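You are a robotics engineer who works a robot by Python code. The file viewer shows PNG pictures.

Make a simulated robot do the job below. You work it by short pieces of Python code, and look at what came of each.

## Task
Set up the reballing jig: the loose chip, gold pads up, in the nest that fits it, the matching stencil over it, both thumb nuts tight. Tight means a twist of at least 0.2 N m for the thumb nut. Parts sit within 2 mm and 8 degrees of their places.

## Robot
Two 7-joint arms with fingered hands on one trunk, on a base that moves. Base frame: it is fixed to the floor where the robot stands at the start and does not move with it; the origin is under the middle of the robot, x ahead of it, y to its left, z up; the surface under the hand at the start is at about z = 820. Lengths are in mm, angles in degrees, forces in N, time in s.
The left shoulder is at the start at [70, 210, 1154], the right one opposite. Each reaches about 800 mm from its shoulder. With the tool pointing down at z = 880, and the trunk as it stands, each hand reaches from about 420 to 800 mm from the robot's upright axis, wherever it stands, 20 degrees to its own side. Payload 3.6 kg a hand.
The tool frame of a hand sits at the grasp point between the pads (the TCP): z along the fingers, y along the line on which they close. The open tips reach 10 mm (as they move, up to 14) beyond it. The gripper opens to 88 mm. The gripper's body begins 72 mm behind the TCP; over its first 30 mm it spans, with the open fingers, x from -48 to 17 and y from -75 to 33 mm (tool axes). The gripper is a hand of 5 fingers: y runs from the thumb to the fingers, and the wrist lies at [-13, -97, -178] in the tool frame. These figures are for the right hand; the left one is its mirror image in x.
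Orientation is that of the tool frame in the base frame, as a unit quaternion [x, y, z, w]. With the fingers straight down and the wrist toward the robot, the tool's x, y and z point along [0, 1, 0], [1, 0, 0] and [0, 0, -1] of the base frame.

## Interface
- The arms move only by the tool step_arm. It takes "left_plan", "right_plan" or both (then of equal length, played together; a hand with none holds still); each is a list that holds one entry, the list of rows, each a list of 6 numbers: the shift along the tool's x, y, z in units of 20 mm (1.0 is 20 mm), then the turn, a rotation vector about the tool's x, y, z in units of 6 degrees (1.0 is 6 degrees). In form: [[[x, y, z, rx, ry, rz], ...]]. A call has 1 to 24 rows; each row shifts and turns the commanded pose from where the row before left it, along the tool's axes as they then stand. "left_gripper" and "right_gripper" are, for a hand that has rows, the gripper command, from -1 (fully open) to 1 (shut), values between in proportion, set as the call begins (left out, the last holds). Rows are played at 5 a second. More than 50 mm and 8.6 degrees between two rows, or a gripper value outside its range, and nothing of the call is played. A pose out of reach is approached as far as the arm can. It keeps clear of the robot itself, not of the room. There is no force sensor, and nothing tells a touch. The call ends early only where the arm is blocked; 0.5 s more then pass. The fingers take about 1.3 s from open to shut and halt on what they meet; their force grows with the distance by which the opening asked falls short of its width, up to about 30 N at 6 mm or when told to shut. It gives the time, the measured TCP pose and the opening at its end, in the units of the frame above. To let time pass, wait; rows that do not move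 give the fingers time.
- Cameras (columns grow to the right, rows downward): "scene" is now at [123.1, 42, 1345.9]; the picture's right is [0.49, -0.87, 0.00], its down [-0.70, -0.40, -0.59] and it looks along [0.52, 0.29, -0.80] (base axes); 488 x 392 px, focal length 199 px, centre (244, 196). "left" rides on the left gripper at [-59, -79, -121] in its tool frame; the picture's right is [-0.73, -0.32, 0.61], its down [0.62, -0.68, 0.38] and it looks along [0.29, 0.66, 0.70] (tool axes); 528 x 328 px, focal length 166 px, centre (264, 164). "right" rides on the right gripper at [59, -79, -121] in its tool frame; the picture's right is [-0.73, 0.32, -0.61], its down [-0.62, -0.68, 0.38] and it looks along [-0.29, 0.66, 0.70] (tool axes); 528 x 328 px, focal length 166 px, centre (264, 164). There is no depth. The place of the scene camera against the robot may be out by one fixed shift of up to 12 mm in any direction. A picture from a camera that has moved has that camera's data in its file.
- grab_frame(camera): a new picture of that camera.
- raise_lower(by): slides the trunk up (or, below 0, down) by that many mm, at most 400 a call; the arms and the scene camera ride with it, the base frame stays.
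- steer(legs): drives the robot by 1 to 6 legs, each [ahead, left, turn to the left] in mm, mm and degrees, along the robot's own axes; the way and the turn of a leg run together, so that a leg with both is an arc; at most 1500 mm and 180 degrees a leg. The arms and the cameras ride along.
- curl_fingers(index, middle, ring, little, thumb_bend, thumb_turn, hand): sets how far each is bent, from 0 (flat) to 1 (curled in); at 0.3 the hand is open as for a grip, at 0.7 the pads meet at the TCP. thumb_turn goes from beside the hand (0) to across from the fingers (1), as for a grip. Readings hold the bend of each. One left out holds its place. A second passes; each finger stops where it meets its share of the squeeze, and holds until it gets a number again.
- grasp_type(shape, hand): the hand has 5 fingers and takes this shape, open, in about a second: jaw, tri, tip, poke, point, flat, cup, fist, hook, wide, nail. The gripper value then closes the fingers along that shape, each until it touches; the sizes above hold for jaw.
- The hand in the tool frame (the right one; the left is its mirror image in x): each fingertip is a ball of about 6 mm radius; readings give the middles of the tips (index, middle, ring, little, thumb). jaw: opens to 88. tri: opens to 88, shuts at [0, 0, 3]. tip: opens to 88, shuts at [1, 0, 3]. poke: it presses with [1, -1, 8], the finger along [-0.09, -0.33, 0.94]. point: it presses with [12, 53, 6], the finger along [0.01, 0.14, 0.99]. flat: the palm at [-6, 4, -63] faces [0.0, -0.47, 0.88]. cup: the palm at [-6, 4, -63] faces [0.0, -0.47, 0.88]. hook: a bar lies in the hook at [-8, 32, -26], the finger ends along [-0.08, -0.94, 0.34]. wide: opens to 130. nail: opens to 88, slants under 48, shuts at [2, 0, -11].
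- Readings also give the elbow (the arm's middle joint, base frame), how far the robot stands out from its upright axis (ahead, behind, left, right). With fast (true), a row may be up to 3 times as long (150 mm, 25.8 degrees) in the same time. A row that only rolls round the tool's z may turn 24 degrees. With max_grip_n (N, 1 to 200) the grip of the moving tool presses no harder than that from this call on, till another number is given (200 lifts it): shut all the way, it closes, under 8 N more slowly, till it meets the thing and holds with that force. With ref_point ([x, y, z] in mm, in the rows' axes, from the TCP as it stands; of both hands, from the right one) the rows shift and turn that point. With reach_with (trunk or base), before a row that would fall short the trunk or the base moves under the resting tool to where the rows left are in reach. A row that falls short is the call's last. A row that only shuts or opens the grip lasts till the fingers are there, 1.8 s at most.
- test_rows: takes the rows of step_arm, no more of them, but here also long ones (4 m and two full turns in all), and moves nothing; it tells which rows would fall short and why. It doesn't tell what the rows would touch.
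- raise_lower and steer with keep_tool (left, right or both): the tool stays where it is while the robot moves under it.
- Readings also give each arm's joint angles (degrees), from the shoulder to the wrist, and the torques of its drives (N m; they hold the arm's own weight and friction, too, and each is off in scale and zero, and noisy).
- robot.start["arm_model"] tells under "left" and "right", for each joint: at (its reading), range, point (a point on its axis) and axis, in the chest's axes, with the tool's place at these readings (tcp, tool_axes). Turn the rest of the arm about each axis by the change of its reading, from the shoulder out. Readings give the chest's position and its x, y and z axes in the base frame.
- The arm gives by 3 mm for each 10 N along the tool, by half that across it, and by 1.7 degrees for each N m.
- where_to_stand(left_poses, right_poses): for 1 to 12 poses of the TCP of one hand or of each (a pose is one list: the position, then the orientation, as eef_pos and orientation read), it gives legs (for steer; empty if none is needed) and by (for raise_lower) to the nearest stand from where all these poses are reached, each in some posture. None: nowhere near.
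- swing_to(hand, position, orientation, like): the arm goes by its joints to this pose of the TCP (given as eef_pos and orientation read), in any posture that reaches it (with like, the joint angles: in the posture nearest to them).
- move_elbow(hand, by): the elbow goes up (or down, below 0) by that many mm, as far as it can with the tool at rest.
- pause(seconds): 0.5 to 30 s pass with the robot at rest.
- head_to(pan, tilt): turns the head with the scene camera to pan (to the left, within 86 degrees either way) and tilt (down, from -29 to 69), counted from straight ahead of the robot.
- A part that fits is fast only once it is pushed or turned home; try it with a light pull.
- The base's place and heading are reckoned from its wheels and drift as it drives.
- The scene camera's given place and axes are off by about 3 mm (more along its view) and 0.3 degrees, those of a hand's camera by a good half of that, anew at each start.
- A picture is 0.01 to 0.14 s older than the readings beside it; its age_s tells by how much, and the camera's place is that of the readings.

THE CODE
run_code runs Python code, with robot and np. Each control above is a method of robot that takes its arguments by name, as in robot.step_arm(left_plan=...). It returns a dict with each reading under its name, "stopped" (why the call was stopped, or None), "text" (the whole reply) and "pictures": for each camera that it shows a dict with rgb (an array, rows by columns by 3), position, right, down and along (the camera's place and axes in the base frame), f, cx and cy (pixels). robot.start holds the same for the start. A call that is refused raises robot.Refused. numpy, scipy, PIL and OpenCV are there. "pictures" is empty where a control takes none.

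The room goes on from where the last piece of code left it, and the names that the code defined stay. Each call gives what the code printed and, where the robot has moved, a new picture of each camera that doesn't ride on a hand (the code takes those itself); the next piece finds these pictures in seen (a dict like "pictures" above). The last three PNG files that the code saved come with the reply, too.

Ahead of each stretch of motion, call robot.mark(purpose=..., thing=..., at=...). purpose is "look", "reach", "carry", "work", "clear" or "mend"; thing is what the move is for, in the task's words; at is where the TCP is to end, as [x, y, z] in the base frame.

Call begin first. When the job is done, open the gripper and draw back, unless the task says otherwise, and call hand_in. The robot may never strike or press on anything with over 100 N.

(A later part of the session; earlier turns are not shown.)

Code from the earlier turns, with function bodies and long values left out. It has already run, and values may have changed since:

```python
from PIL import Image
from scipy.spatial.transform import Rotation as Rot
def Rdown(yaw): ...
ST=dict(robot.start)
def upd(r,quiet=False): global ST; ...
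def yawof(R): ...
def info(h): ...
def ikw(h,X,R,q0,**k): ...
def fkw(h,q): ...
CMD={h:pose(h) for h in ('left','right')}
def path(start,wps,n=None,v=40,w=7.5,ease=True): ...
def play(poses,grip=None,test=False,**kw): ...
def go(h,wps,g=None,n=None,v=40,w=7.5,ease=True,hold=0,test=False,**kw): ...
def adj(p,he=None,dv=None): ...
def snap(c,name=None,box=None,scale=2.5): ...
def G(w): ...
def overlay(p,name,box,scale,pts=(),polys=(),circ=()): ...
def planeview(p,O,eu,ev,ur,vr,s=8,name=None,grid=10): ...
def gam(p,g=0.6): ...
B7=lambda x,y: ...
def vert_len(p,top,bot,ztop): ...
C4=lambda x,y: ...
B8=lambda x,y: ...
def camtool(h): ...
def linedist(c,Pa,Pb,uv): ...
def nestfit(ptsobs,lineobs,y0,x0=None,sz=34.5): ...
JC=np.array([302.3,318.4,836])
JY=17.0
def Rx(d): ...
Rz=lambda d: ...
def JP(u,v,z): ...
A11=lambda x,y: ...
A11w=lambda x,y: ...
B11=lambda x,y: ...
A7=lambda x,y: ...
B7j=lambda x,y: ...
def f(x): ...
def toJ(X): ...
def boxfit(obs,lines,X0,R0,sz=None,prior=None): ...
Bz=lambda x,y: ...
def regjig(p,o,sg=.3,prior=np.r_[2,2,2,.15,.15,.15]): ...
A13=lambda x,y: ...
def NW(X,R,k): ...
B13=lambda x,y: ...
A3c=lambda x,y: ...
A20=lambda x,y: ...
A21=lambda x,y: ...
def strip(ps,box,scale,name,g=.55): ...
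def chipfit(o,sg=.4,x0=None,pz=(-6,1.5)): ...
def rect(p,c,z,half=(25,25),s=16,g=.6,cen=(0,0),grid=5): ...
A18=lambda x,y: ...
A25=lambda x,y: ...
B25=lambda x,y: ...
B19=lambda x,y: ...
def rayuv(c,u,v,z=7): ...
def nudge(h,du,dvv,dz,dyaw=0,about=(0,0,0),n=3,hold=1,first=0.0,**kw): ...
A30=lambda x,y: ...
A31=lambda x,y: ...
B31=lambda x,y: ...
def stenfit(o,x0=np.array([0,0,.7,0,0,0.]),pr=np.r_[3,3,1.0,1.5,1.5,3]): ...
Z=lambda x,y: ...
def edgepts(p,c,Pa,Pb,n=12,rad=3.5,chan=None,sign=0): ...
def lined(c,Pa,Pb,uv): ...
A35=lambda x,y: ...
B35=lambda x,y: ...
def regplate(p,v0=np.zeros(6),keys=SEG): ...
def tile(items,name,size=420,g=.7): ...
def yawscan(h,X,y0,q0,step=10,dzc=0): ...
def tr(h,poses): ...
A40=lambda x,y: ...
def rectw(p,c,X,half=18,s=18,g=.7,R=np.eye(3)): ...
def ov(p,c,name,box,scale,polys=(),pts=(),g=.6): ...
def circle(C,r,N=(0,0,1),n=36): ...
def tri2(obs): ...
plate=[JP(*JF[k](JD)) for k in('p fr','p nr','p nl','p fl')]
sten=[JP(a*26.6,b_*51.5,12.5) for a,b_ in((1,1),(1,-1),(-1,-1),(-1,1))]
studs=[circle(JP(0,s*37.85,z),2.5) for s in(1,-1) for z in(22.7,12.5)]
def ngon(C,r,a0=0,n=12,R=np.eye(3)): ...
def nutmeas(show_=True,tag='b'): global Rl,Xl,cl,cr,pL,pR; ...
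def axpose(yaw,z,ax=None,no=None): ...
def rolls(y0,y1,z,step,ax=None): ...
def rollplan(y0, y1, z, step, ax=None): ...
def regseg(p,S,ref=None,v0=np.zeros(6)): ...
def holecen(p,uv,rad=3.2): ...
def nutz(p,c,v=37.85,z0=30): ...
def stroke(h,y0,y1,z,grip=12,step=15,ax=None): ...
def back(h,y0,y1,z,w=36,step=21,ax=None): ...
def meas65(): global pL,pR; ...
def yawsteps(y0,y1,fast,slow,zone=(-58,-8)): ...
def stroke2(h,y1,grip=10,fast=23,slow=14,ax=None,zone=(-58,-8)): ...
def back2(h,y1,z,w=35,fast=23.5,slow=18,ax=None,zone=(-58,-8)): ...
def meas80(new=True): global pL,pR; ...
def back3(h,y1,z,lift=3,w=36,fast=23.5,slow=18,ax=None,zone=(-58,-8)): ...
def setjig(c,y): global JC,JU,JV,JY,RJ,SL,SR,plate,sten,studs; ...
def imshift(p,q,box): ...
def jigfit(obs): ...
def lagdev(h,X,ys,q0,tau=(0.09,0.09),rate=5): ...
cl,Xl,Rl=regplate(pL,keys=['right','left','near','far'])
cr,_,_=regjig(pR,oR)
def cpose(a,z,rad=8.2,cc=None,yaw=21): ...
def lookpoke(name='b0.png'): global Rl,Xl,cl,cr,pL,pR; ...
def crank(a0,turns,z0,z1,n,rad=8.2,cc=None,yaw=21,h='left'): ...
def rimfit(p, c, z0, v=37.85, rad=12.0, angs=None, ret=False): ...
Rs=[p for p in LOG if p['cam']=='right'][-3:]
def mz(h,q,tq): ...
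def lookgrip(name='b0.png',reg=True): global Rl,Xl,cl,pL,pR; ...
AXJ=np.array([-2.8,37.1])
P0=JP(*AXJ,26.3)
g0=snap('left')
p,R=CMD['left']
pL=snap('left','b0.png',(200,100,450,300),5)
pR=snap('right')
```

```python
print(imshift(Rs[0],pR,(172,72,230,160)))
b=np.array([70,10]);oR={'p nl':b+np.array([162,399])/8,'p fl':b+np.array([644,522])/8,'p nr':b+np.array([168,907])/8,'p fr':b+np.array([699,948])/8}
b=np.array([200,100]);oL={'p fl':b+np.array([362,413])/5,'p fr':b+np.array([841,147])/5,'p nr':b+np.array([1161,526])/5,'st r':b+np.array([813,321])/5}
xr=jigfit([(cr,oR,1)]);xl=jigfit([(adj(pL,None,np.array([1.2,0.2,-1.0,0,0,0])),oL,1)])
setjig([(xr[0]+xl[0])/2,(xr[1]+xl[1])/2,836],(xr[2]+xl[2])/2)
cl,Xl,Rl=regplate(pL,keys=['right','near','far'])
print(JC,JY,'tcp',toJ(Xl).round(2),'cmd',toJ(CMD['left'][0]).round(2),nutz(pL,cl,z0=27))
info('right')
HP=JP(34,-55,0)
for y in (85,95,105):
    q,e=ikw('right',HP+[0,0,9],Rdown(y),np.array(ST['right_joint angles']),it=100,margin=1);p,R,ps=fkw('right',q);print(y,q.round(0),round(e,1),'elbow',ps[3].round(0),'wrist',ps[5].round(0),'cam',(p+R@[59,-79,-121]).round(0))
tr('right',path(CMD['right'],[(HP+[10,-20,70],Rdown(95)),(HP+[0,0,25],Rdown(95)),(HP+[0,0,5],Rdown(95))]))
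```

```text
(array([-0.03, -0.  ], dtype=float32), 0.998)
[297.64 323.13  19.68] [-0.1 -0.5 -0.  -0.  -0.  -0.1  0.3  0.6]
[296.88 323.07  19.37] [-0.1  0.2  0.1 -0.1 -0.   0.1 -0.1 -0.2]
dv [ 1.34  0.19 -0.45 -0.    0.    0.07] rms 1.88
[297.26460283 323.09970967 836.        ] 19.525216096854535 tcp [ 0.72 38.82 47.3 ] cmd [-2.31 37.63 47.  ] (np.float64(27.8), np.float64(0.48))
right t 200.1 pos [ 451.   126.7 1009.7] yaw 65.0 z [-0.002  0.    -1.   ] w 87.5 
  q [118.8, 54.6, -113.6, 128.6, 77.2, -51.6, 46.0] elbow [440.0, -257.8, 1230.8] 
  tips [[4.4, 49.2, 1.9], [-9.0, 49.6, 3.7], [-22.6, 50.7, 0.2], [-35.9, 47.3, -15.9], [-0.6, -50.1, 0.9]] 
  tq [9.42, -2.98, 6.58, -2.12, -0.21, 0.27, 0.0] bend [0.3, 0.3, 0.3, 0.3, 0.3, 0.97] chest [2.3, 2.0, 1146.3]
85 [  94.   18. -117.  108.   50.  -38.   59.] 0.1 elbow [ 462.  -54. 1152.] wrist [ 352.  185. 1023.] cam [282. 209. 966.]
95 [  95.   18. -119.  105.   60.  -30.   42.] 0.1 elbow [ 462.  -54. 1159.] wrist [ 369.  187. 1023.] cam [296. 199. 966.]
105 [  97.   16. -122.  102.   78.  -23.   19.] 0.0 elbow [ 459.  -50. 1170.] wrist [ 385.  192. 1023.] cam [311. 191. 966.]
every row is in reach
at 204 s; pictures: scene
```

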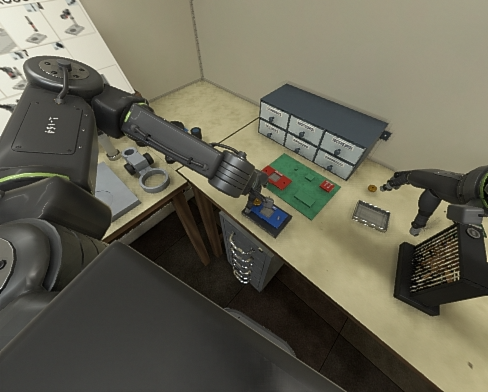

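```python
robot.mark(purpose='reach',thing='reballing jig',at=[float(v) for v in HP+[0,0,6]])
r=upd(robot.grasp_type(shape='poke',hand='right'))
pr_=path(CMD['right'],[(HP+[25,-45,95],Rdown(90)),(HP+[0,0,32],Rdown(95))],v=28,w=6);pr_.append(pr_[-1])
AXJ=np.array([-2.0,36.8])
pl_=path(CMD['left'],[(JP(*AXJ,44),Rdown(22))],n=len(pr_))
r=play({'left':pl_,'right':pr_},{'left':G(38)});info('left');info('right')
pR=snap('right','b0.png',(90,70,340,300),5);pL=snap('left','b1.png',(200,60,470,290),4.5)
```

```text
left err [-0.8  2.9 -0.6] [-0.25  0.03  0.17] w 39.0
right err [-0.4 -0.9 -0.4] [-0.11 -0.12 -0.07] w 0.2
left t 210.3 pos [282.3 360.  879.4] yaw 22.2 z [-0.001 -0.004 -1.   ] w 39.0 
  q [99.5, 57.1, -122.4, 136.7, 35.4, -63.4, 89.0] elbow [-8.4, 522.9, 1166.3] 
  tips [[0.1, 25.3, 3.1], [6.6, -2.8, -39.7], [21.5, -5.8, -46.6], [29.7, -7.3, -52.2], [-0.4, -25.4, 2.4]] 
  tq [9.28, -1.23, 6.55, 0.54, -0.42, -0.06, 0.03] bend [0.53, 0.93, 0.95, 0.96, 0.52, 1.0] chest [3.6, 3.3, 1151.5]
right t 210.3 pos [347.3 281.7 867.6] yaw 94.9 z [ 0.002 -0.002 -1.   ] w 0.2 
  q [94.7, 20.3, -114.5, 108.0, 62.6, -34.6, 38.9] elbow [465.3, -64.4, 1163.3] 
  tips [[2.0, -0.1, 2.2], [-6.8, -3.1, -38.7], [-21.5, -6.2, -46.2], [-31.4, -6.8, -52.4], [5.4, -3.0, -34.2]] 
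  tq [12.69, 0.86, 6.87, -0.62, -0.1, 0.29, -0.04] bend [0.71, 0.93, 0.95, 0.96, 1.0, 1.0] chest [3.6, 3.3, 1151.5]
at 210 s; pictures: scene, b0.png, b1.png
```

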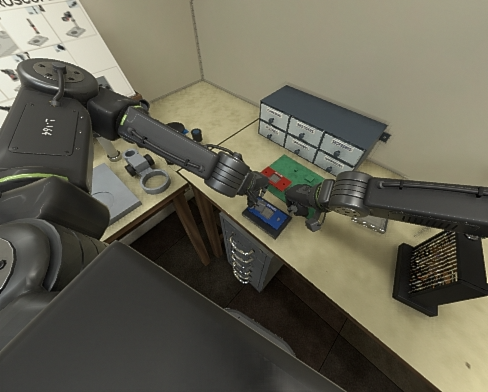

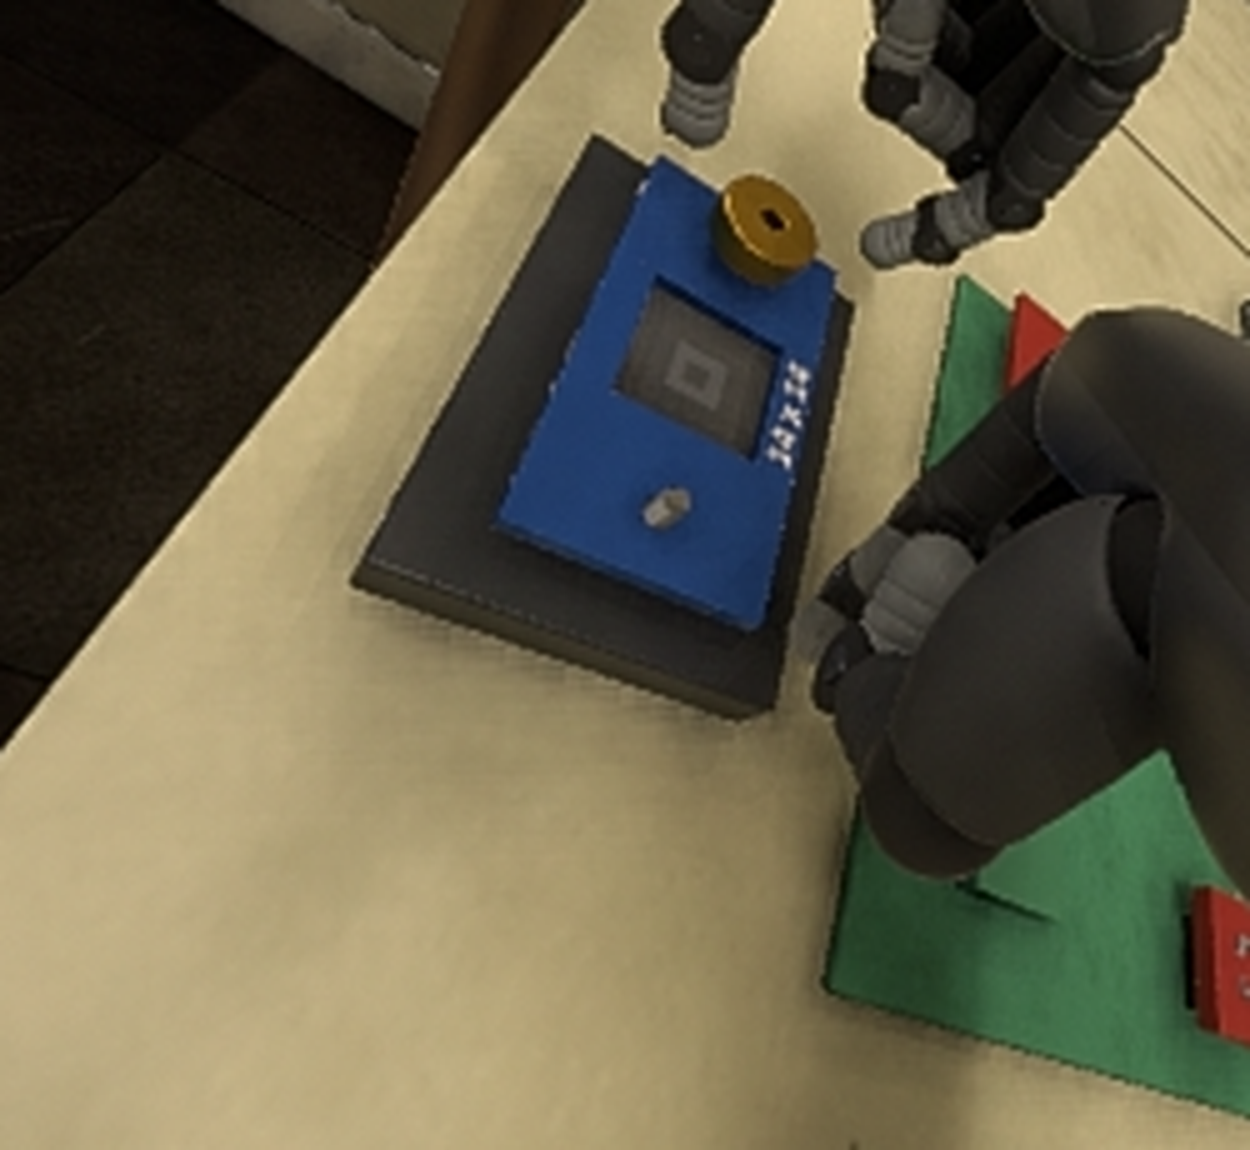

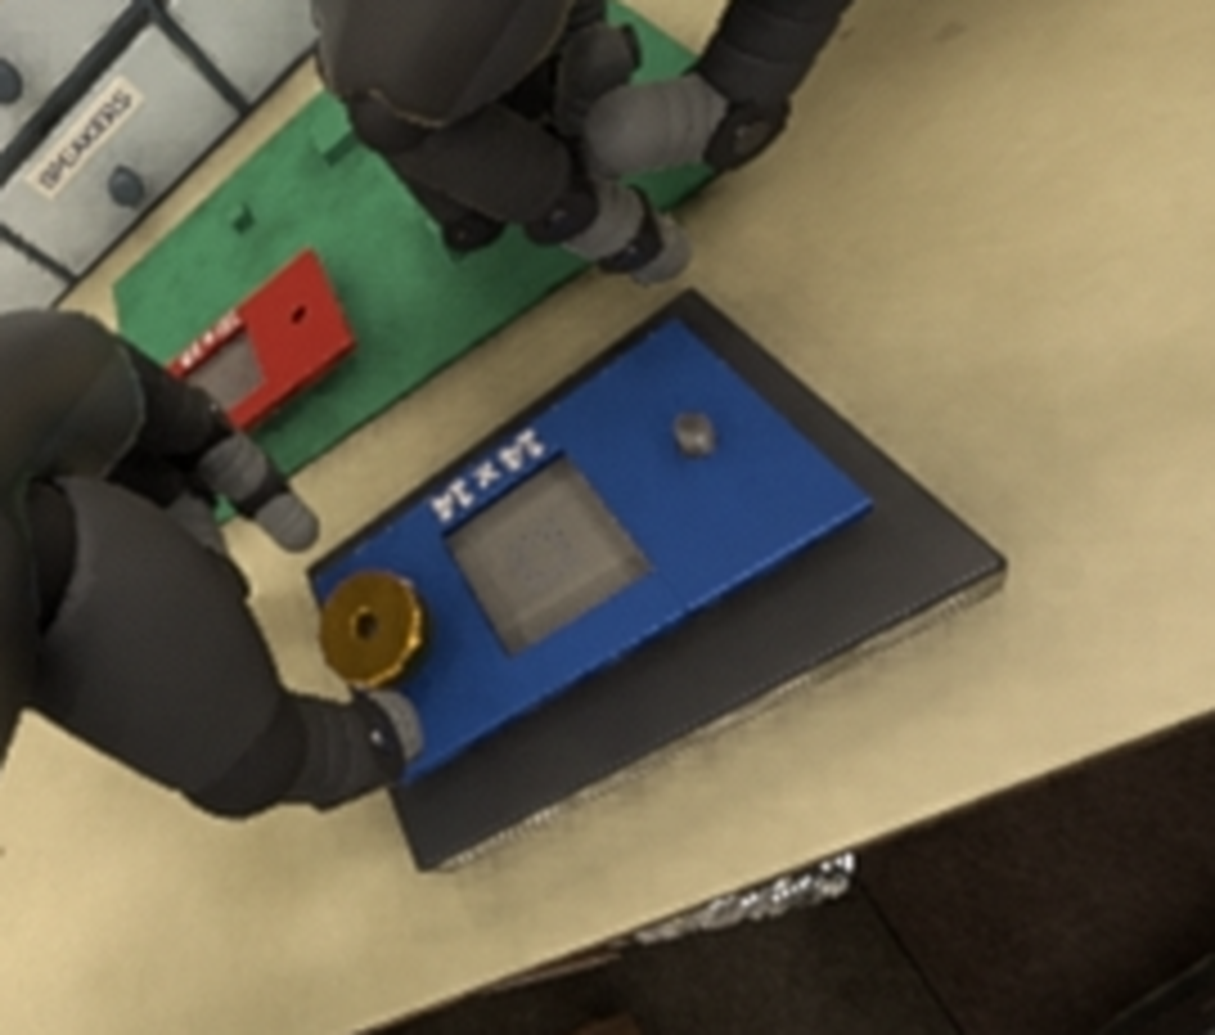

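```python
cl,Xl,Rl=regplate(pL,keys=['right','left','near','far'])
print('L tcp',toJ(Xl).round(2),'cmd',toJ(CMD['left'][0]).round(2),nutz(pL,cl,z0=27),'nut in tool',(Rl.T@(JP(0,37.85,27.4)-Xl)).round(1))
b=np.array([90,70]);oR={'p nl':b+np.array([596,133])/5,'p fl':b+np.array([857,307])/5,'p nr':b+np.array([363,561])/5,'p fr':b+np.array([775,708])/5,'st r':b+np.array([679,497])/5}
cr,Xr,Rr=regjig(pR,oR);tipR=Xr+Rr@np.array(ST['right_fingertips'][0])
print('R tcp',toJ(Xr).round(2),'cmd',toJ(CMD['right'][0]).round(2),'tip',toJ(tipR).round(2),nutz(pR,cr,z0=27))
ov(pL,cl,'b0.png',(320,90,400,160),12,[plate,circle(tipR,6,cl['position']-tipR)],[tipR,tipR-[0,0,8.6]])
ov(pR,cr,'b1.png',(150,85,280,225),7,[plate,sten]+studs+[circle(JP(0,37.85,z),r_) for z,r_ in((27.4,11.8),(18.5,12.2))],[tipR]);
```

```text
dv [ 0.87  0.16 -1.78  0.01  0.01 -0.01] rms 0.15
L tcp [ 0.65 37.77 43.7 ] cmd [-2.  36.8 44. ] (np.float64(27.5), np.float64(0.11)) nut in tool [ 0.1 -0.6 16.3]
dv [-0.29 -0.58 -0.12  0.05  0.1   0.  ] res [ 0.1 -0.1 -0.2 -0.5  0.2 -0.3 -0.2  0.5 -0.   0.3]
R tcp [ 33.53 -55.56  31.72] cmd [ 34. -55.  32.] tip [ 31.56 -55.16  29.52] (np.float64(27.65), np.float64(0.08))
at 210 s; pictures: b0.png, b1.png
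```

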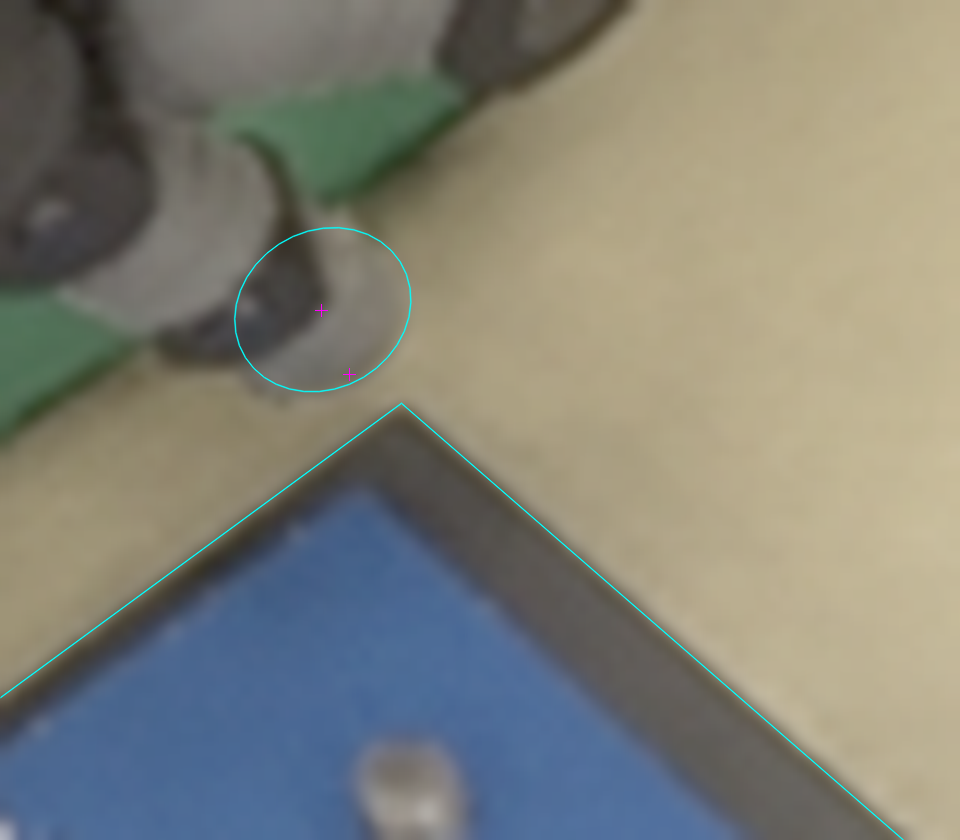

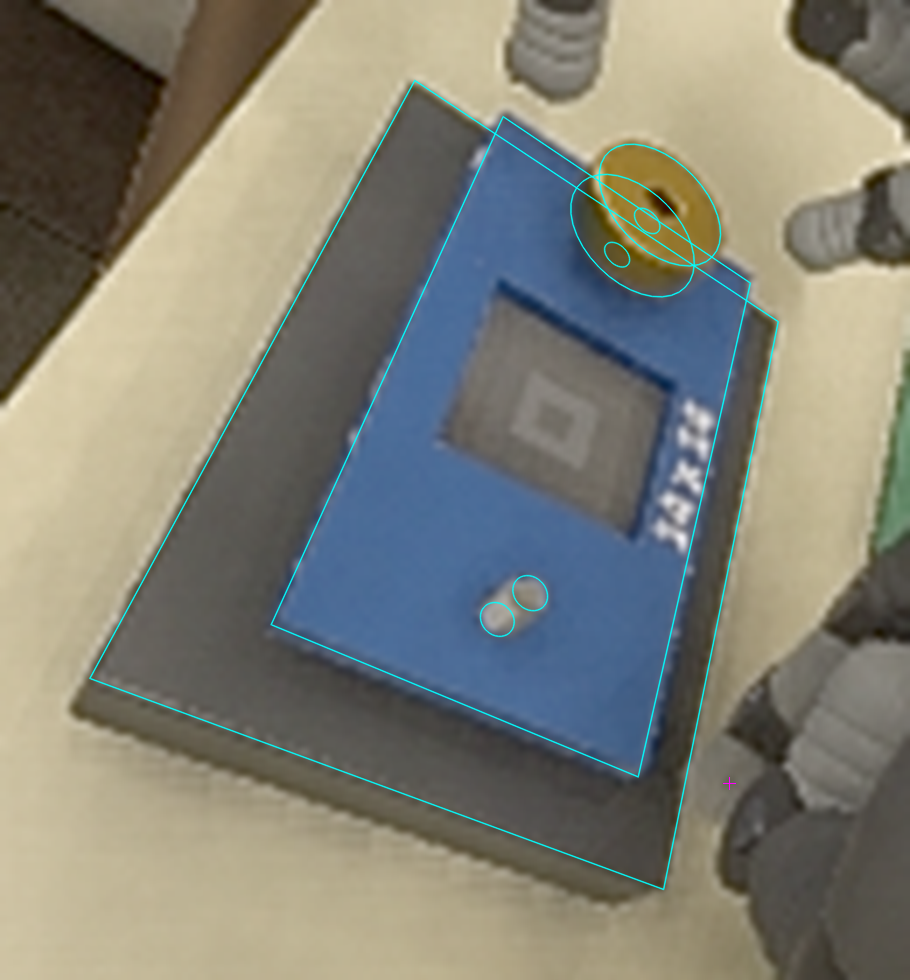

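```python
HP=JP(38.6,-52,0)
robot.mark(purpose='reach',thing='reballing jig',at=[float(v) for v in HP+[0,0,6]])
AXJ=np.array([-2.0,36.5]);P0=JP(*AXJ,26.3)
pr_=path(CMD['right'],[(HP+[0,0,24],Rdown(95)),(HP+[0,0,6],Rdown(95))],n=7);pr_.append(pr_[-1])
pl_=path(CMD['left'],[(P0,Rdown(22))],n=7);pl_.append(pl_[-1])
r=play({'left':pl_,'right':pr_});print(r['stopped']);info('left');info('right')
def lookboth(name='b0.png'):
    global pL,pR,cl,Xl,Rl
    pL=snap('left');pR=snap('right')
    cl,Xl,Rl=regplate(pL,keys=['right','left','near'])
    print('tcp',toJ(Xl).round(2),'yaw',round(yawof(Rl),2),'cmd',toJ(CMD['left'][0]).round(2),round(yawof(CMD['left'][1]),1),'nut in tool',(Rl.T@(JP(0,37.85,27.4)-Xl)).round(1))
    print('Mz',mz('left',ST['left_joint angles'],ST['left_joint torques']),'tips',np.array(ST['left_fingertips'])[[0,4]].tolist())
    a=ov(pL,cl,None,(240,95,400,235),6,[plate,circle(JP(0,37.85,27.4),3.2)]);b_=ov(pR,cr,None,(160,60,310,200),6)
    Image.fromarray(np.concatenate([a,b_],1)).save(name)
lookboth()
```

```text
left err [ 1.1 -0.9 -0.7] [-0.25  0.03  0.17] w 39.0
right err [-0.7 -1.   5.5] [ 0.   -0.11 -0.07] w 0.2
None
left t 212.2 pos [284.3 355.9 861.6] yaw 22.2 z [-0.001 -0.004 -1.   ] w 39.0 
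  q [96.0, 56.0, -122.8, 135.1, 31.4, -62.8, 90.8] elbow [-2.6, 521.7, 1157.1] 
  tips [[0.1, 25.3, 3.1], [6.6, -2.8, -39.7], [21.5, -5.8, -46.6], [29.7, -7.3, -52.2], [-0.4, -25.4, 2.4]] 
  tq [9.64, -0.9, 6.27, 0.86, -0.48, 0.0, 0.01] bend [0.53, 0.93, 0.95, 0.96, 0.52, 1.0] chest [1.9, 2.7, 1152.3]
right t 212.2 pos [350.3 286.  847.5] yaw 94.9 z [ 0.002  0.    -1.   ] w 0.2 
  q [91.8, 18.8, -115.7, 104.6, 60.1, -32.7, 39.0] elbow [461.6, -59.3, 1148.5] 
  tips [[1.6, -0.3, 2.1], [-6.8, -3.1, -38.7], [-21.5, -6.2, -46.2], [-31.4, -6.8, -52.4], [5.4, -3.0, -34.2]] 
  tq [9.87, -0.91, 4.16, 0.53, 0.45, -0.16, -0.02] bend [0.71, 0.93, 0.95, 0.96, 1.0, 1.0] chest [1.9, 2.7, 1152.3]
dv [ 1.92 -1.06 -0.91 -0.   -0.01 -0.01] rms 1.04
tcp [ 1.04 36.34 25.38] yaw 22.18 cmd [-2.  36.5 26.3] 22.0 nut in tool [ 1.6 -1.  -2. ]
Mz (0.029, array([-0.54, -0.01, -0.  ])) tips [[0.1, 25.3, 3.1], [-0.4, -25.4, 2.4]]
at 212 s; pictures: scene, b0.png
```

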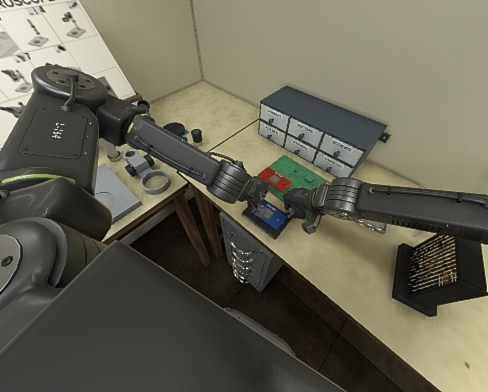

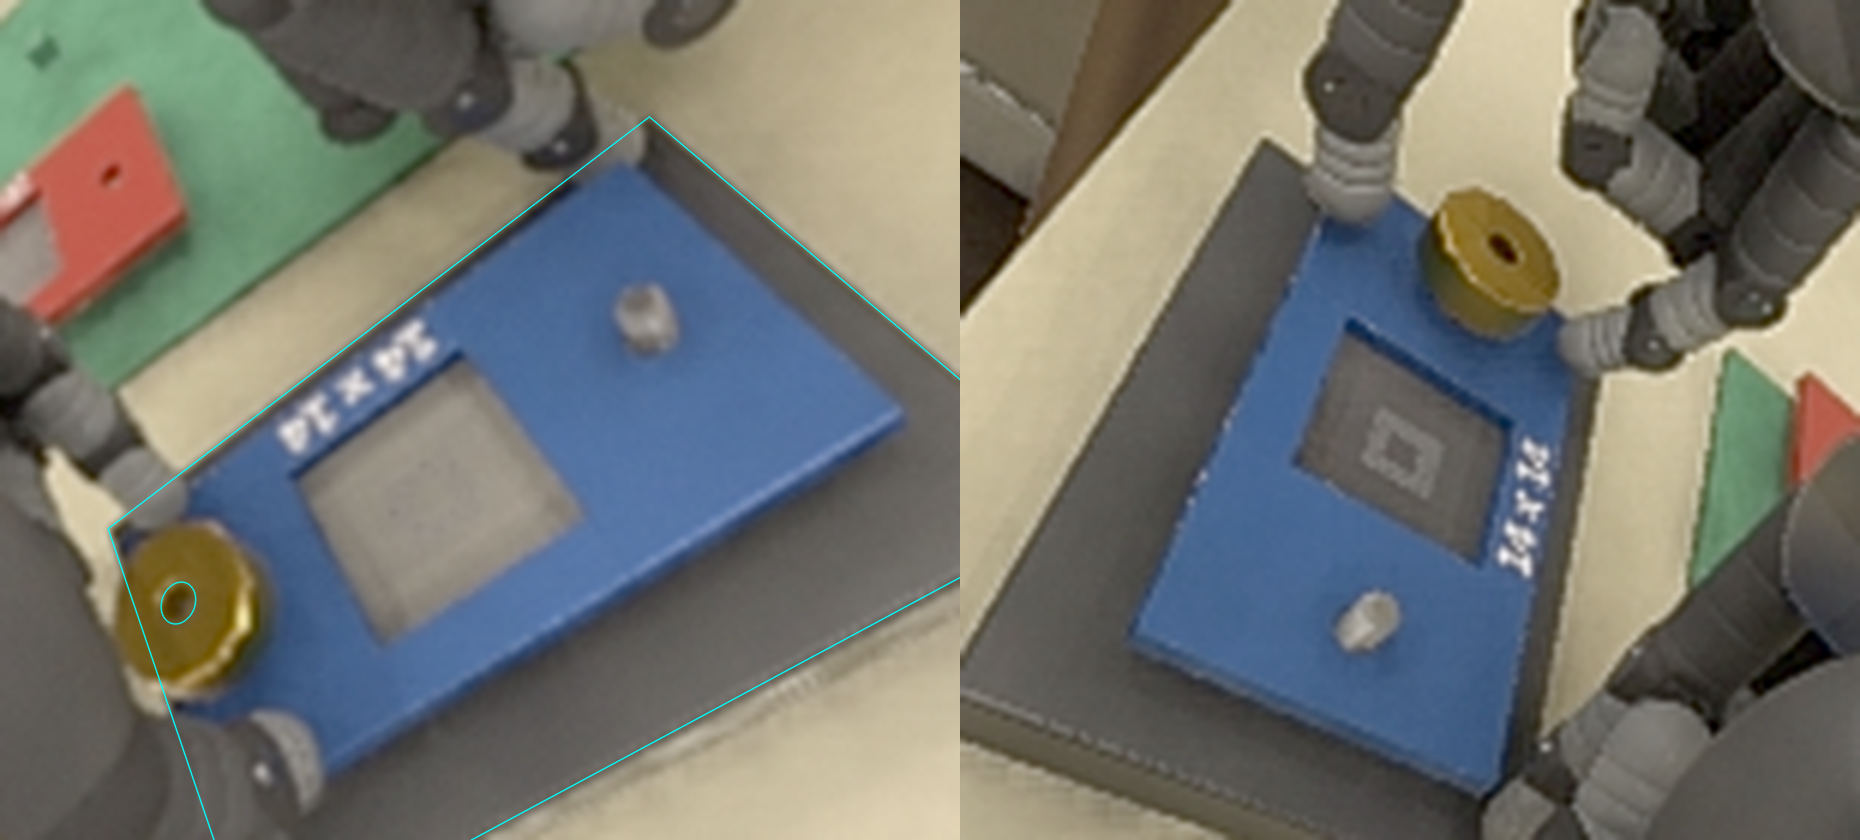

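```python
robot.mark(purpose='work',thing='thumb nut',at=[float(v) for v in JP(-2,37.4,25)])
AXJ=np.array([-2.0,37.4]);P0=JP(*AXJ,26.0);PH=(HP+[0,0,3],Rdown(95))
play({'left':[(P0,Rdown(22))]*2,'right':[PH]*2})
play({'left':[(P0,Rdown(22))]},{'left':1},max_grip_n=30);info('left');info('right')
lookboth();g0=pL
```

```text
left err [-0.7 -1.2  1.3] [-0.25  0.03  0.17] w 39.0
right err [-1.  -0.6  8.3] [ 0.12 -0.22  0.04] w 0.2
left err [-0.9 -1.6  1.1] [-0.35  0.1   0.02] w 18.8
left t 214.7 pos [282.  356.1 863.1] yaw 22.0 z [-0.002 -0.006 -1.   ] w 18.8 
  q [96.0, 56.3, -122.9, 135.1, 31.4, -62.5, 90.5] elbow [-2.7, 520.4, 1157.9] 
  tips [[-0.4, 17.1, 2.6], [6.9, -3.2, -45.0], [20.3, -5.6, -50.9], [30.4, -7.2, -55.7], [1.5, -14.0, 1.9]] 
  tq [10.7, -0.07, 6.46, -0.27, -0.76, -0.31, 0.02] bend [0.61, 0.97, 0.99, 1.0, 0.62, 1.0] chest [2.2, 0.6, 1153.4]
right t 214.7 pos [350.  285.5 847.3] yaw 95.0 z [ 0.002  0.002 -1.   ] w 0.2 
  q [91.7, 18.8, -115.8, 104.4, 60.2, -32.6, 38.9] elbow [462.4, -61.4, 1150.7] 
  tips [[1.6, -0.3, 2.1], [-6.8, -3.1, -38.7], [-21.5, -6.2, -46.2], [-31.4, -6.8, -52.4], [5.4, -3.0, -34.2]] 
  tq [8.55, -1.43, 3.26, 0.25, 0.35, -0.25, -0.03] bend [0.71, 0.93, 0.95, 0.96, 1.0, 1.0] chest [2.2, 0.6, 1153.4]
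dv [ 0.57 -0.46 -1.4  -0.   -0.01  0.03] rms 0.15
tcp [-0.17 36.59 25.56] yaw 21.99 cmd [-2.  37.4 26. ] 22.0 nut in tool [ 1.2  0.2 -1.8]
Mz (-0.011, array([-0.87,  0.23, -0.2 ])) tips [[-0.4, 17.1, 2.6], [1.5, -14.0, 1.9]]
at 215 s; pictures: scene, b0.png
```

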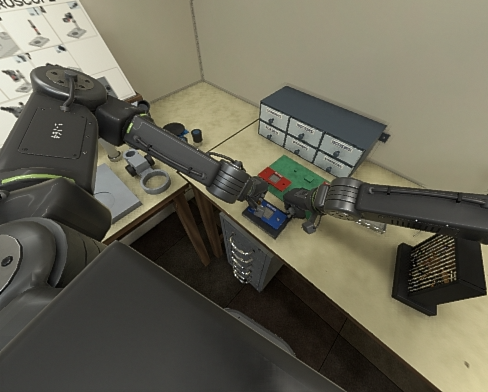

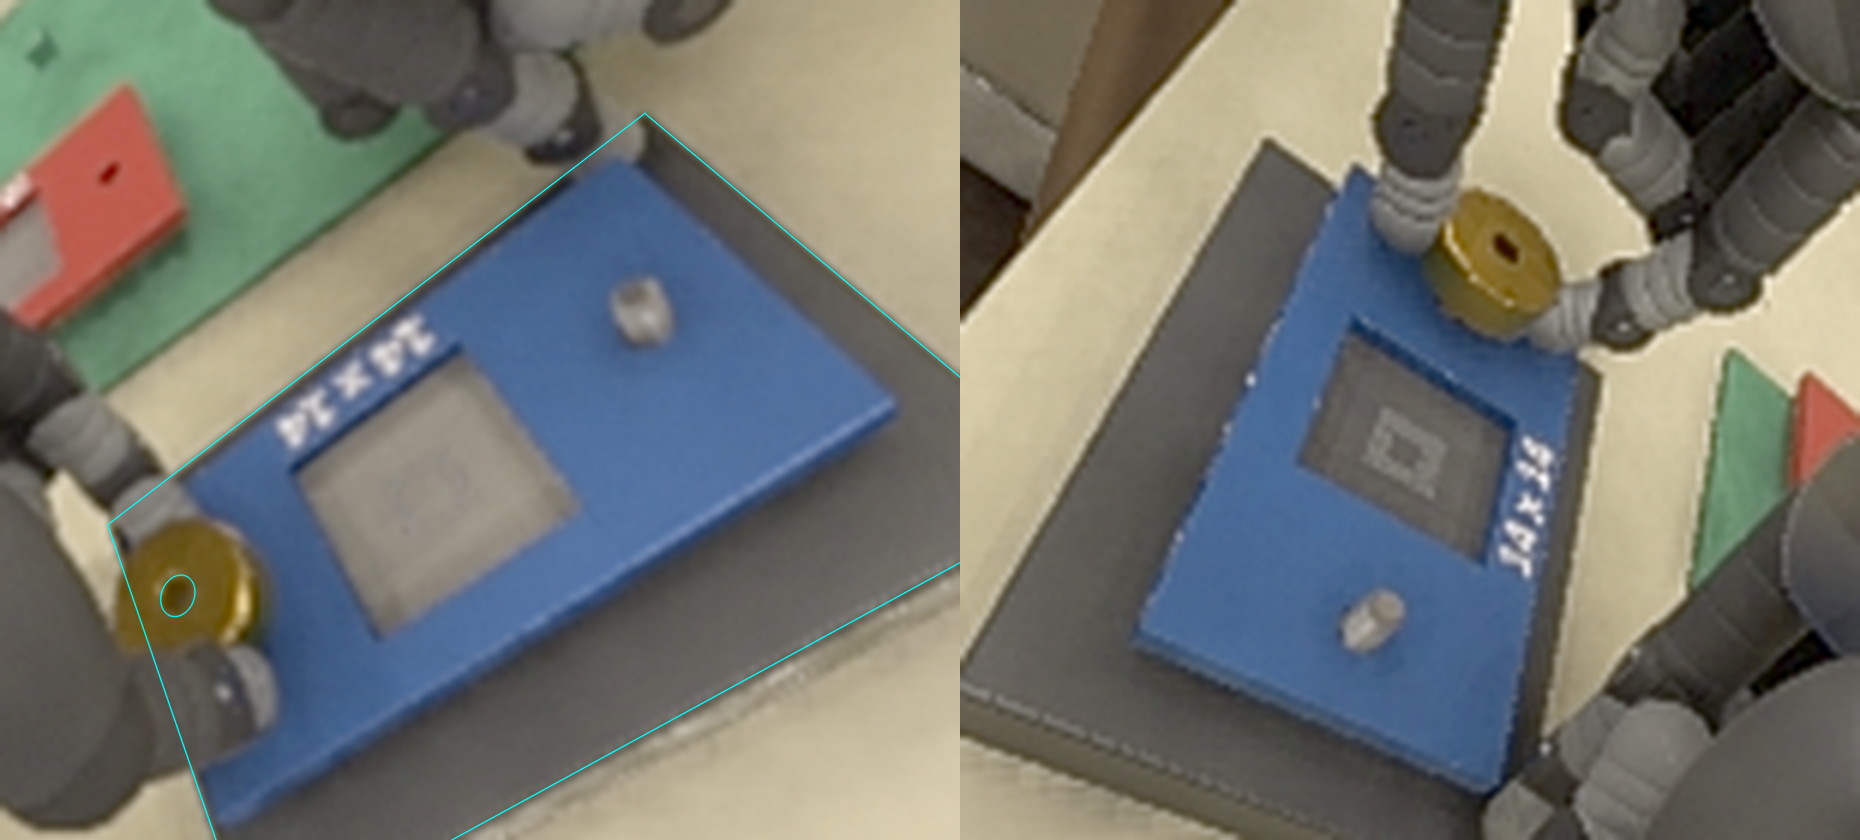

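```python
def nutview(p,c,v=37.85): return rect(p,c,27.4,(18,18),14,.7,(0,v),50)
NV=[nutview(pL,cl)]
P0=JP(*AXJ,25.2)
play({'left':[(P0,Rdown(y)) for y in(17,12,7)]});info('left')
lookboth();NV.append(nutview(pL,cl));Image.fromarray(np.concatenate(NV[-3:],1)).save('b1.png')
```

```text
left err [-0.2  1.5  0.3] [-0.1   0.24  0.13] w 18.4
left t 216.1 pos [282.7 359.2 861.5] yaw 7.1 z [-0.004 -0.002 -1.   ] w 18.4 
  q [95.4, 60.6, -122.4, 132.6, 34.4, -49.7, 71.8] elbow [-23.9, 523.8, 1156.6] 
  tips [[-0.1, 15.5, 2.5], [6.6, -2.3, -48.9], [21.5, -3.5, -54.7], [30.3, -4.7, -59.3], [-3.8, -13.9, 2.0]] 
  tq [11.04, -2.54, 9.18, 1.35, -0.83, 0.87, 0.14] bend [0.61, 1.0, 1.0, 1.0, 0.62, 0.99] chest [0.8, 1.9, 1156.5]
dv [ 2.24 -0.55 -0.28  0.03  0.01 -0.1 ] rms 1.25
tcp [ 0.34 37.57 25.43] yaw 6.92 cmd [-2.  37.4 25.2] 7.0 nut in tool [ 0.2 -0.4 -2. ]
Mz (0.018, array([-1.42, -0.44,  0.16])) tips [[-0.1, 15.5, 2.5], [-3.8, -13.9, 2.0]]
at 216 s; pictures: scene, b0.png, b1.png
```

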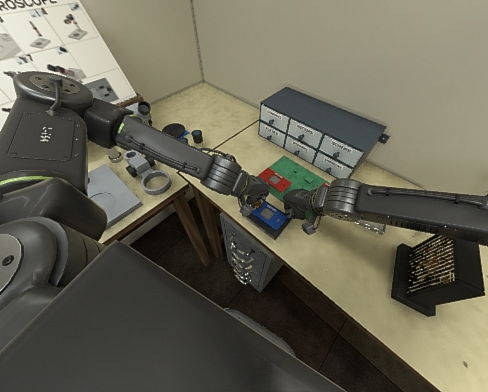

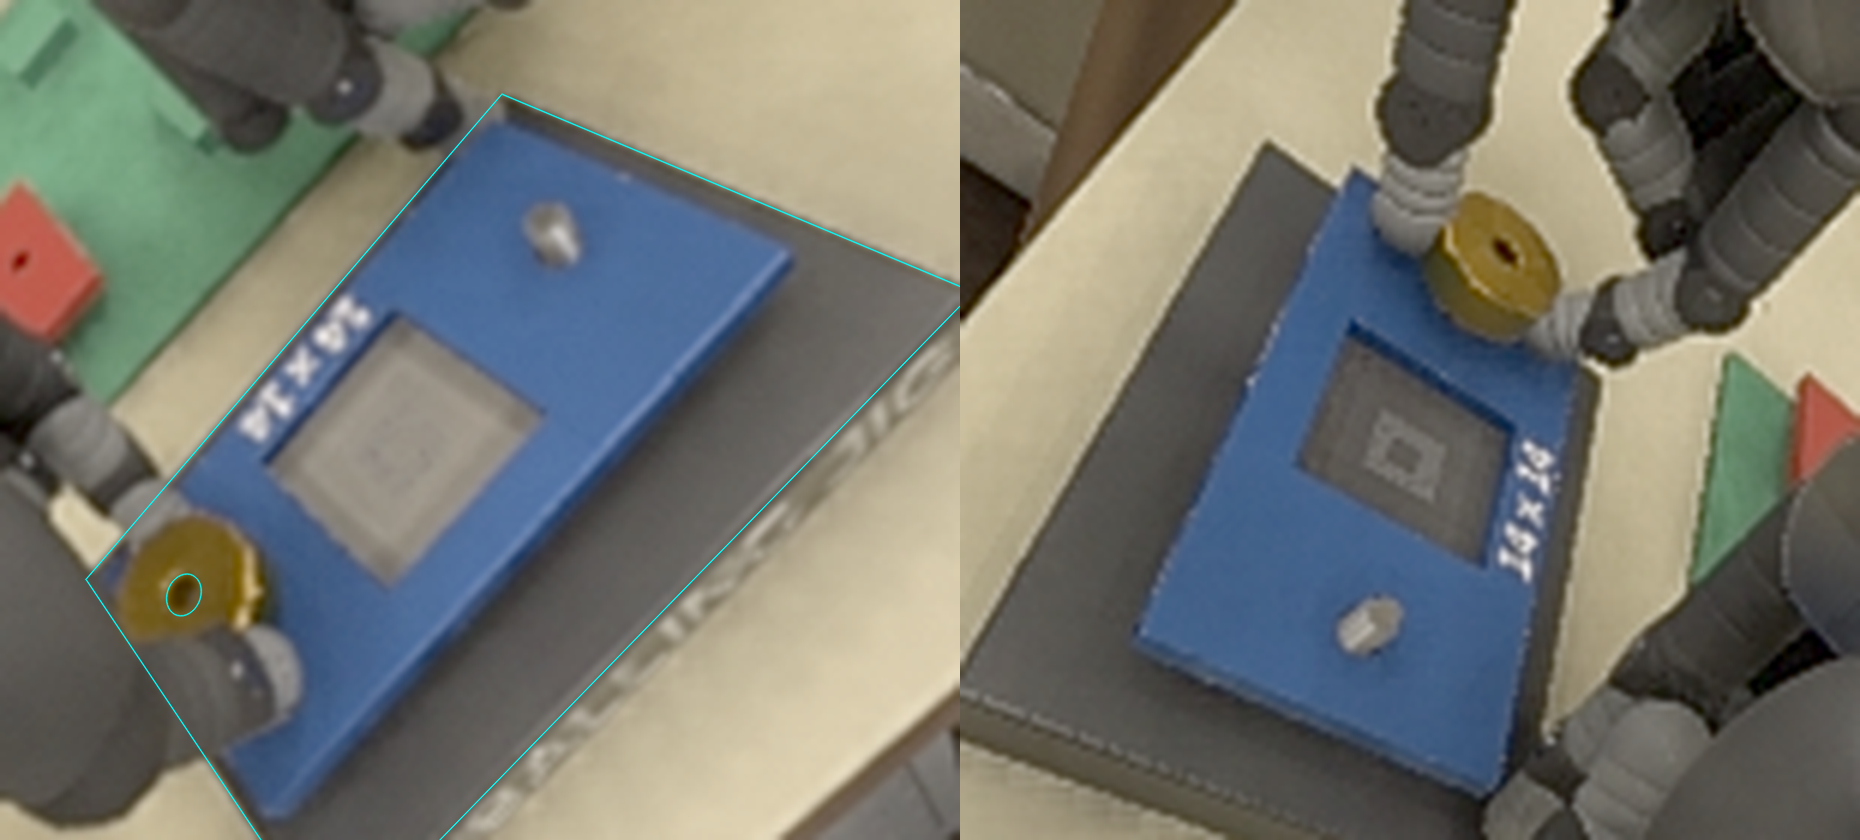

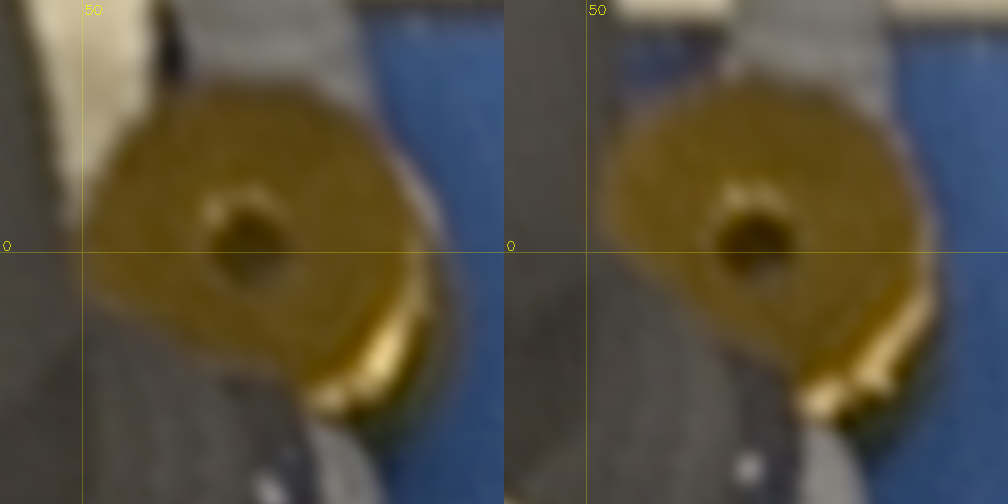

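```python
def Ry(d): return Rot.from_euler('y',d,degrees=True).as_matrix()
TIPC=np.array([0,0,2.3])
def leanpose(C,yaw,beta):
    R=Rdown(yaw)@Ry(beta);return np.array(C)-R@TIPC,R
C0=P0-[0,0,2.3]
for beta in (0,-30,-45,-55,30,45):
    q=np.array(ST['left_joint angles'])
    for y in (22,7,-8,-23):
        X,R=leanpose(C0,y,beta);q,e=ikw('left',X,R,q,it=100,margin=1);p,R_,ps=fkw('left',q)
        print(beta,y,q.round(0),round(e,1),'elbow',ps[3].round(0),'wrist',ps[5].round(0),'cam',(X+R@[-59,-79,-121]).round(0))
print(CMD['right'][0]+CMD['right'][1]@[59,-79,-121])
```

```text
0 22 [  92.   57. -119.  134.   31.  -63.   88.] 0.0 elbow [  -7.  521. 1148.] wrist [ 188.  333. 1039.] cam [232. 273. 982.]
0 7 [  95.   61. -122.  132.   34.  -49.   72.] 0.0 elbow [ -26.  523. 1157.] wrist [ 185.  358. 1039.] cam [212. 289. 982.]
0 -8 [ 100.   62. -128.  129.   44.  -36.   51.] 0.0 elbow [ -33.  523. 1170.] wrist [ 189.  384. 1039.] cam [196. 310. 982.]
0 -23 [ 110.   58. -138.  124.   63.  -23.   25.] 0.1 elbow [ -21.  520. 1197.] wrist [ 199.  407. 1039.] cam [187. 334. 982.]
-30 22 [  87.   72. -118.  127.   37.  -25.   86.] 0.1 elbow [ -86.  521. 1136.] wrist [ 155.  415. 1009.] cam [206. 338. 995.]
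-30 7 [ 110.   62. -146.  120.   79.   -6.   44.] 0.1 elbow [ -42.  522. 1190.] wrist [ 174.  446. 1009.] cam [203. 359. 995.]
-30 -8 [  93.   65. -122.  111.  123.  -25.  -14.] 0.2 elbow [ -50.  524. 1149.] wrist [ 201.  471. 1009.] cam [206. 379. 995.]
-30 -23 [  87.   61. -114.  103.  133.  -39.  -32.] 0.0 elbow [ -28.  523. 1136.] wrist [ 233.  488. 1009.] cam [214. 398. 995.]
-45 22 [  86.   73. -123.  120.   48.   -4.   81.] 0.1 elbow [ -95.  519. 1133.] wrist [142. 448. 977.] cam [193. 370. 988.]
-45 7 [ 105.   62. -145.  111.   13.   15.  116.] 0.0 elbow [ -42.  523. 1175.] wrist [170. 481. 977.] cam [199. 393. 988.]
-45 -8 [ 104.   55. -146.  101.    6.   32.  118.] 0.0 elbow [  -3.  520. 1181.] wrist [206. 506. 977.] cam [211. 414. 988.]
-45 -23 [ 102.   47. -145.   91.    2.   47.  116.] 0.0 elbow [  37.  511. 1181.] wrist [247. 521. 977.] cam [228. 430. 988.]
-55 22 [  94.   69. -138.  115.   57.   13.   78.] 0.0 elbow [ -77.  522. 1145.] wrist [135. 465. 952.] cam [184. 390. 978.]
-55 7 [ 101.   60. -146.  105.   27.   27.  107.] 0.0 elbow [ -32.  524. 1165.] wrist [168. 499. 952.] cam [196. 415. 978.]
-55 -8 [ 100.   52. -146.   94.   15.   43.  115.] 0.0 elbow [  11.  519. 1167.] wrist [208. 524. 952.] cam [214. 435. 978.]
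-55 -23 [  98.   44. -146.   83.   10.   58.  115.] 0.1 elbow [  56.  507. 1165.] wrist [254. 538. 952.] cam [236. 450. 978.]
30 22 [ 112.   17. -145.  131.   43.  -79.  108.] 0.0 elbow [ 163.  423. 1248.] wrist [ 223.  248. 1021.] cam [252. 224. 936.]
30 7 [ 111.   25. -146.  135.   28.  -76.   97.] 0.0 elbow [ 132.  454. 1237.] wrist [ 196.  267. 1021.] cam [218. 236. 936.]
30 -8 [ 109.   36. -146.  138.   15.  -68.   82.] 0.0 elbow [  84.  488. 1219.] wrist [ 176.  293. 1021.] cam [189. 257. 936.]
30 -23 [ 109.   47. -146.  138.    7.  -54.   66.] 0.0 elbow [  34.  509. 1206.] wrist [ 163.  323. 1021.] cam [166. 285. 936.]
45 22 [ 114.    4. -146.  124.   57.  -80.  104.] 18.7 elbow [ 203.  366. 1260.] wrist [ 251.  218. 1012.] cam [258. 209. 904.]
45 7 [ 112.   13. -146.  131.   39.  -80.   94.] 22.8 elbow [ 175.  410. 1248.] wrist [ 220.  240. 1014.] cam [220. 220. 904.]
45 -8 [ 107.   28. -146.  137.   15.  -80.   80.] 15.2 elbow [ 123.  467. 1213.] wrist [ 178.  268. 1006.] cam [187. 241. 904.]
45 -23 [ 102.   40. -146.  140.   -3.  -75.   66.] 0.0 elbow [  74.  499. 1183.] wrist [147. 287. 995.] cam [160. 270. 904.]
[299.13423437 203.14938334 960.        ]
at 216 s; pictures: none, as the robot has not moved
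```

```python
robot.mark(purpose='clear',thing='thumb nut',at=[280,450,900])
p,R=CMD['left'];pr0,Rr0=CMD['right']
pl_=[(p,R)]+path(CMD['left'],[(p+[0,0,28],R),((280,450,900),Rdown(5))],n=8)
pr_=[(pr0,Rr0)]+path(CMD['right'],[(pr0+[0,0,30],Rr0),((385,255,915),Rdown(75))],n=8)
r=play({'left':pl_,'right':pr_},{'left':G(46)});info('left');info('right')
pS=snap('scene','b0.png',(300,130,440,260),8);pR=snap('right','b1.png',None,2.5);pL=snap('left','b2.png',None,2.5)
```

```text
left err [ 3.   2.1 -0.2] [-0.4  -0.1   0.43] w 46.5
right err [-0.9 -1.   2.1] [ 0.03  0.23 -0.29] w 0.2
left t 219.6 pos [283.  452.1 899.8] yaw 5.4 z [ 0.002 -0.007 -1.   ] w 46.5 
  q [106.7, 72.0, -123.5, 123.1, 61.1, -40.4, 39.1] elbow [-89.1, 524.0, 1169.0] 
  tips [[0.4, 29.1, 3.5], [7.1, -3.2, -40.0], [20.6, -6.2, -45.5], [31.3, -5.5, -53.7], [-1.3, -29.8, 1.0]] 
  tq [8.47, -2.42, 7.53, 0.43, -0.31, 0.24, 0.04] bend [0.49, 0.93, 0.95, 0.97, 0.5, 1.0] chest [2.2, 3.0, 1151.3]
right t 219.6 pos [384.1 254.  917.1] yaw 74.7 z [-0.004  0.001 -1.   ] w 0.2 
  q [99.1, 27.7, -110.4, 116.0, 57.2, -47.9, 59.8] elbow [471.9, -106.1, 1186.1] 
  tips [[1.9, 1.3, 2.7], [-6.8, -3.1, -38.7], [-21.5, -6.2, -46.2], [-31.4, -6.8, -52.4], [5.4, -3.0, -34.2]] 
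  tq [12.65, 0.83, 6.78, -0.77, -0.3, 0.07, -0.02] bend [0.71, 0.93, 0.95, 0.96, 1.0, 1.0] chest [2.2, 3.0, 1151.3]
at 220 s; pictures: scene, b0.png, b1.png, b2.png
```

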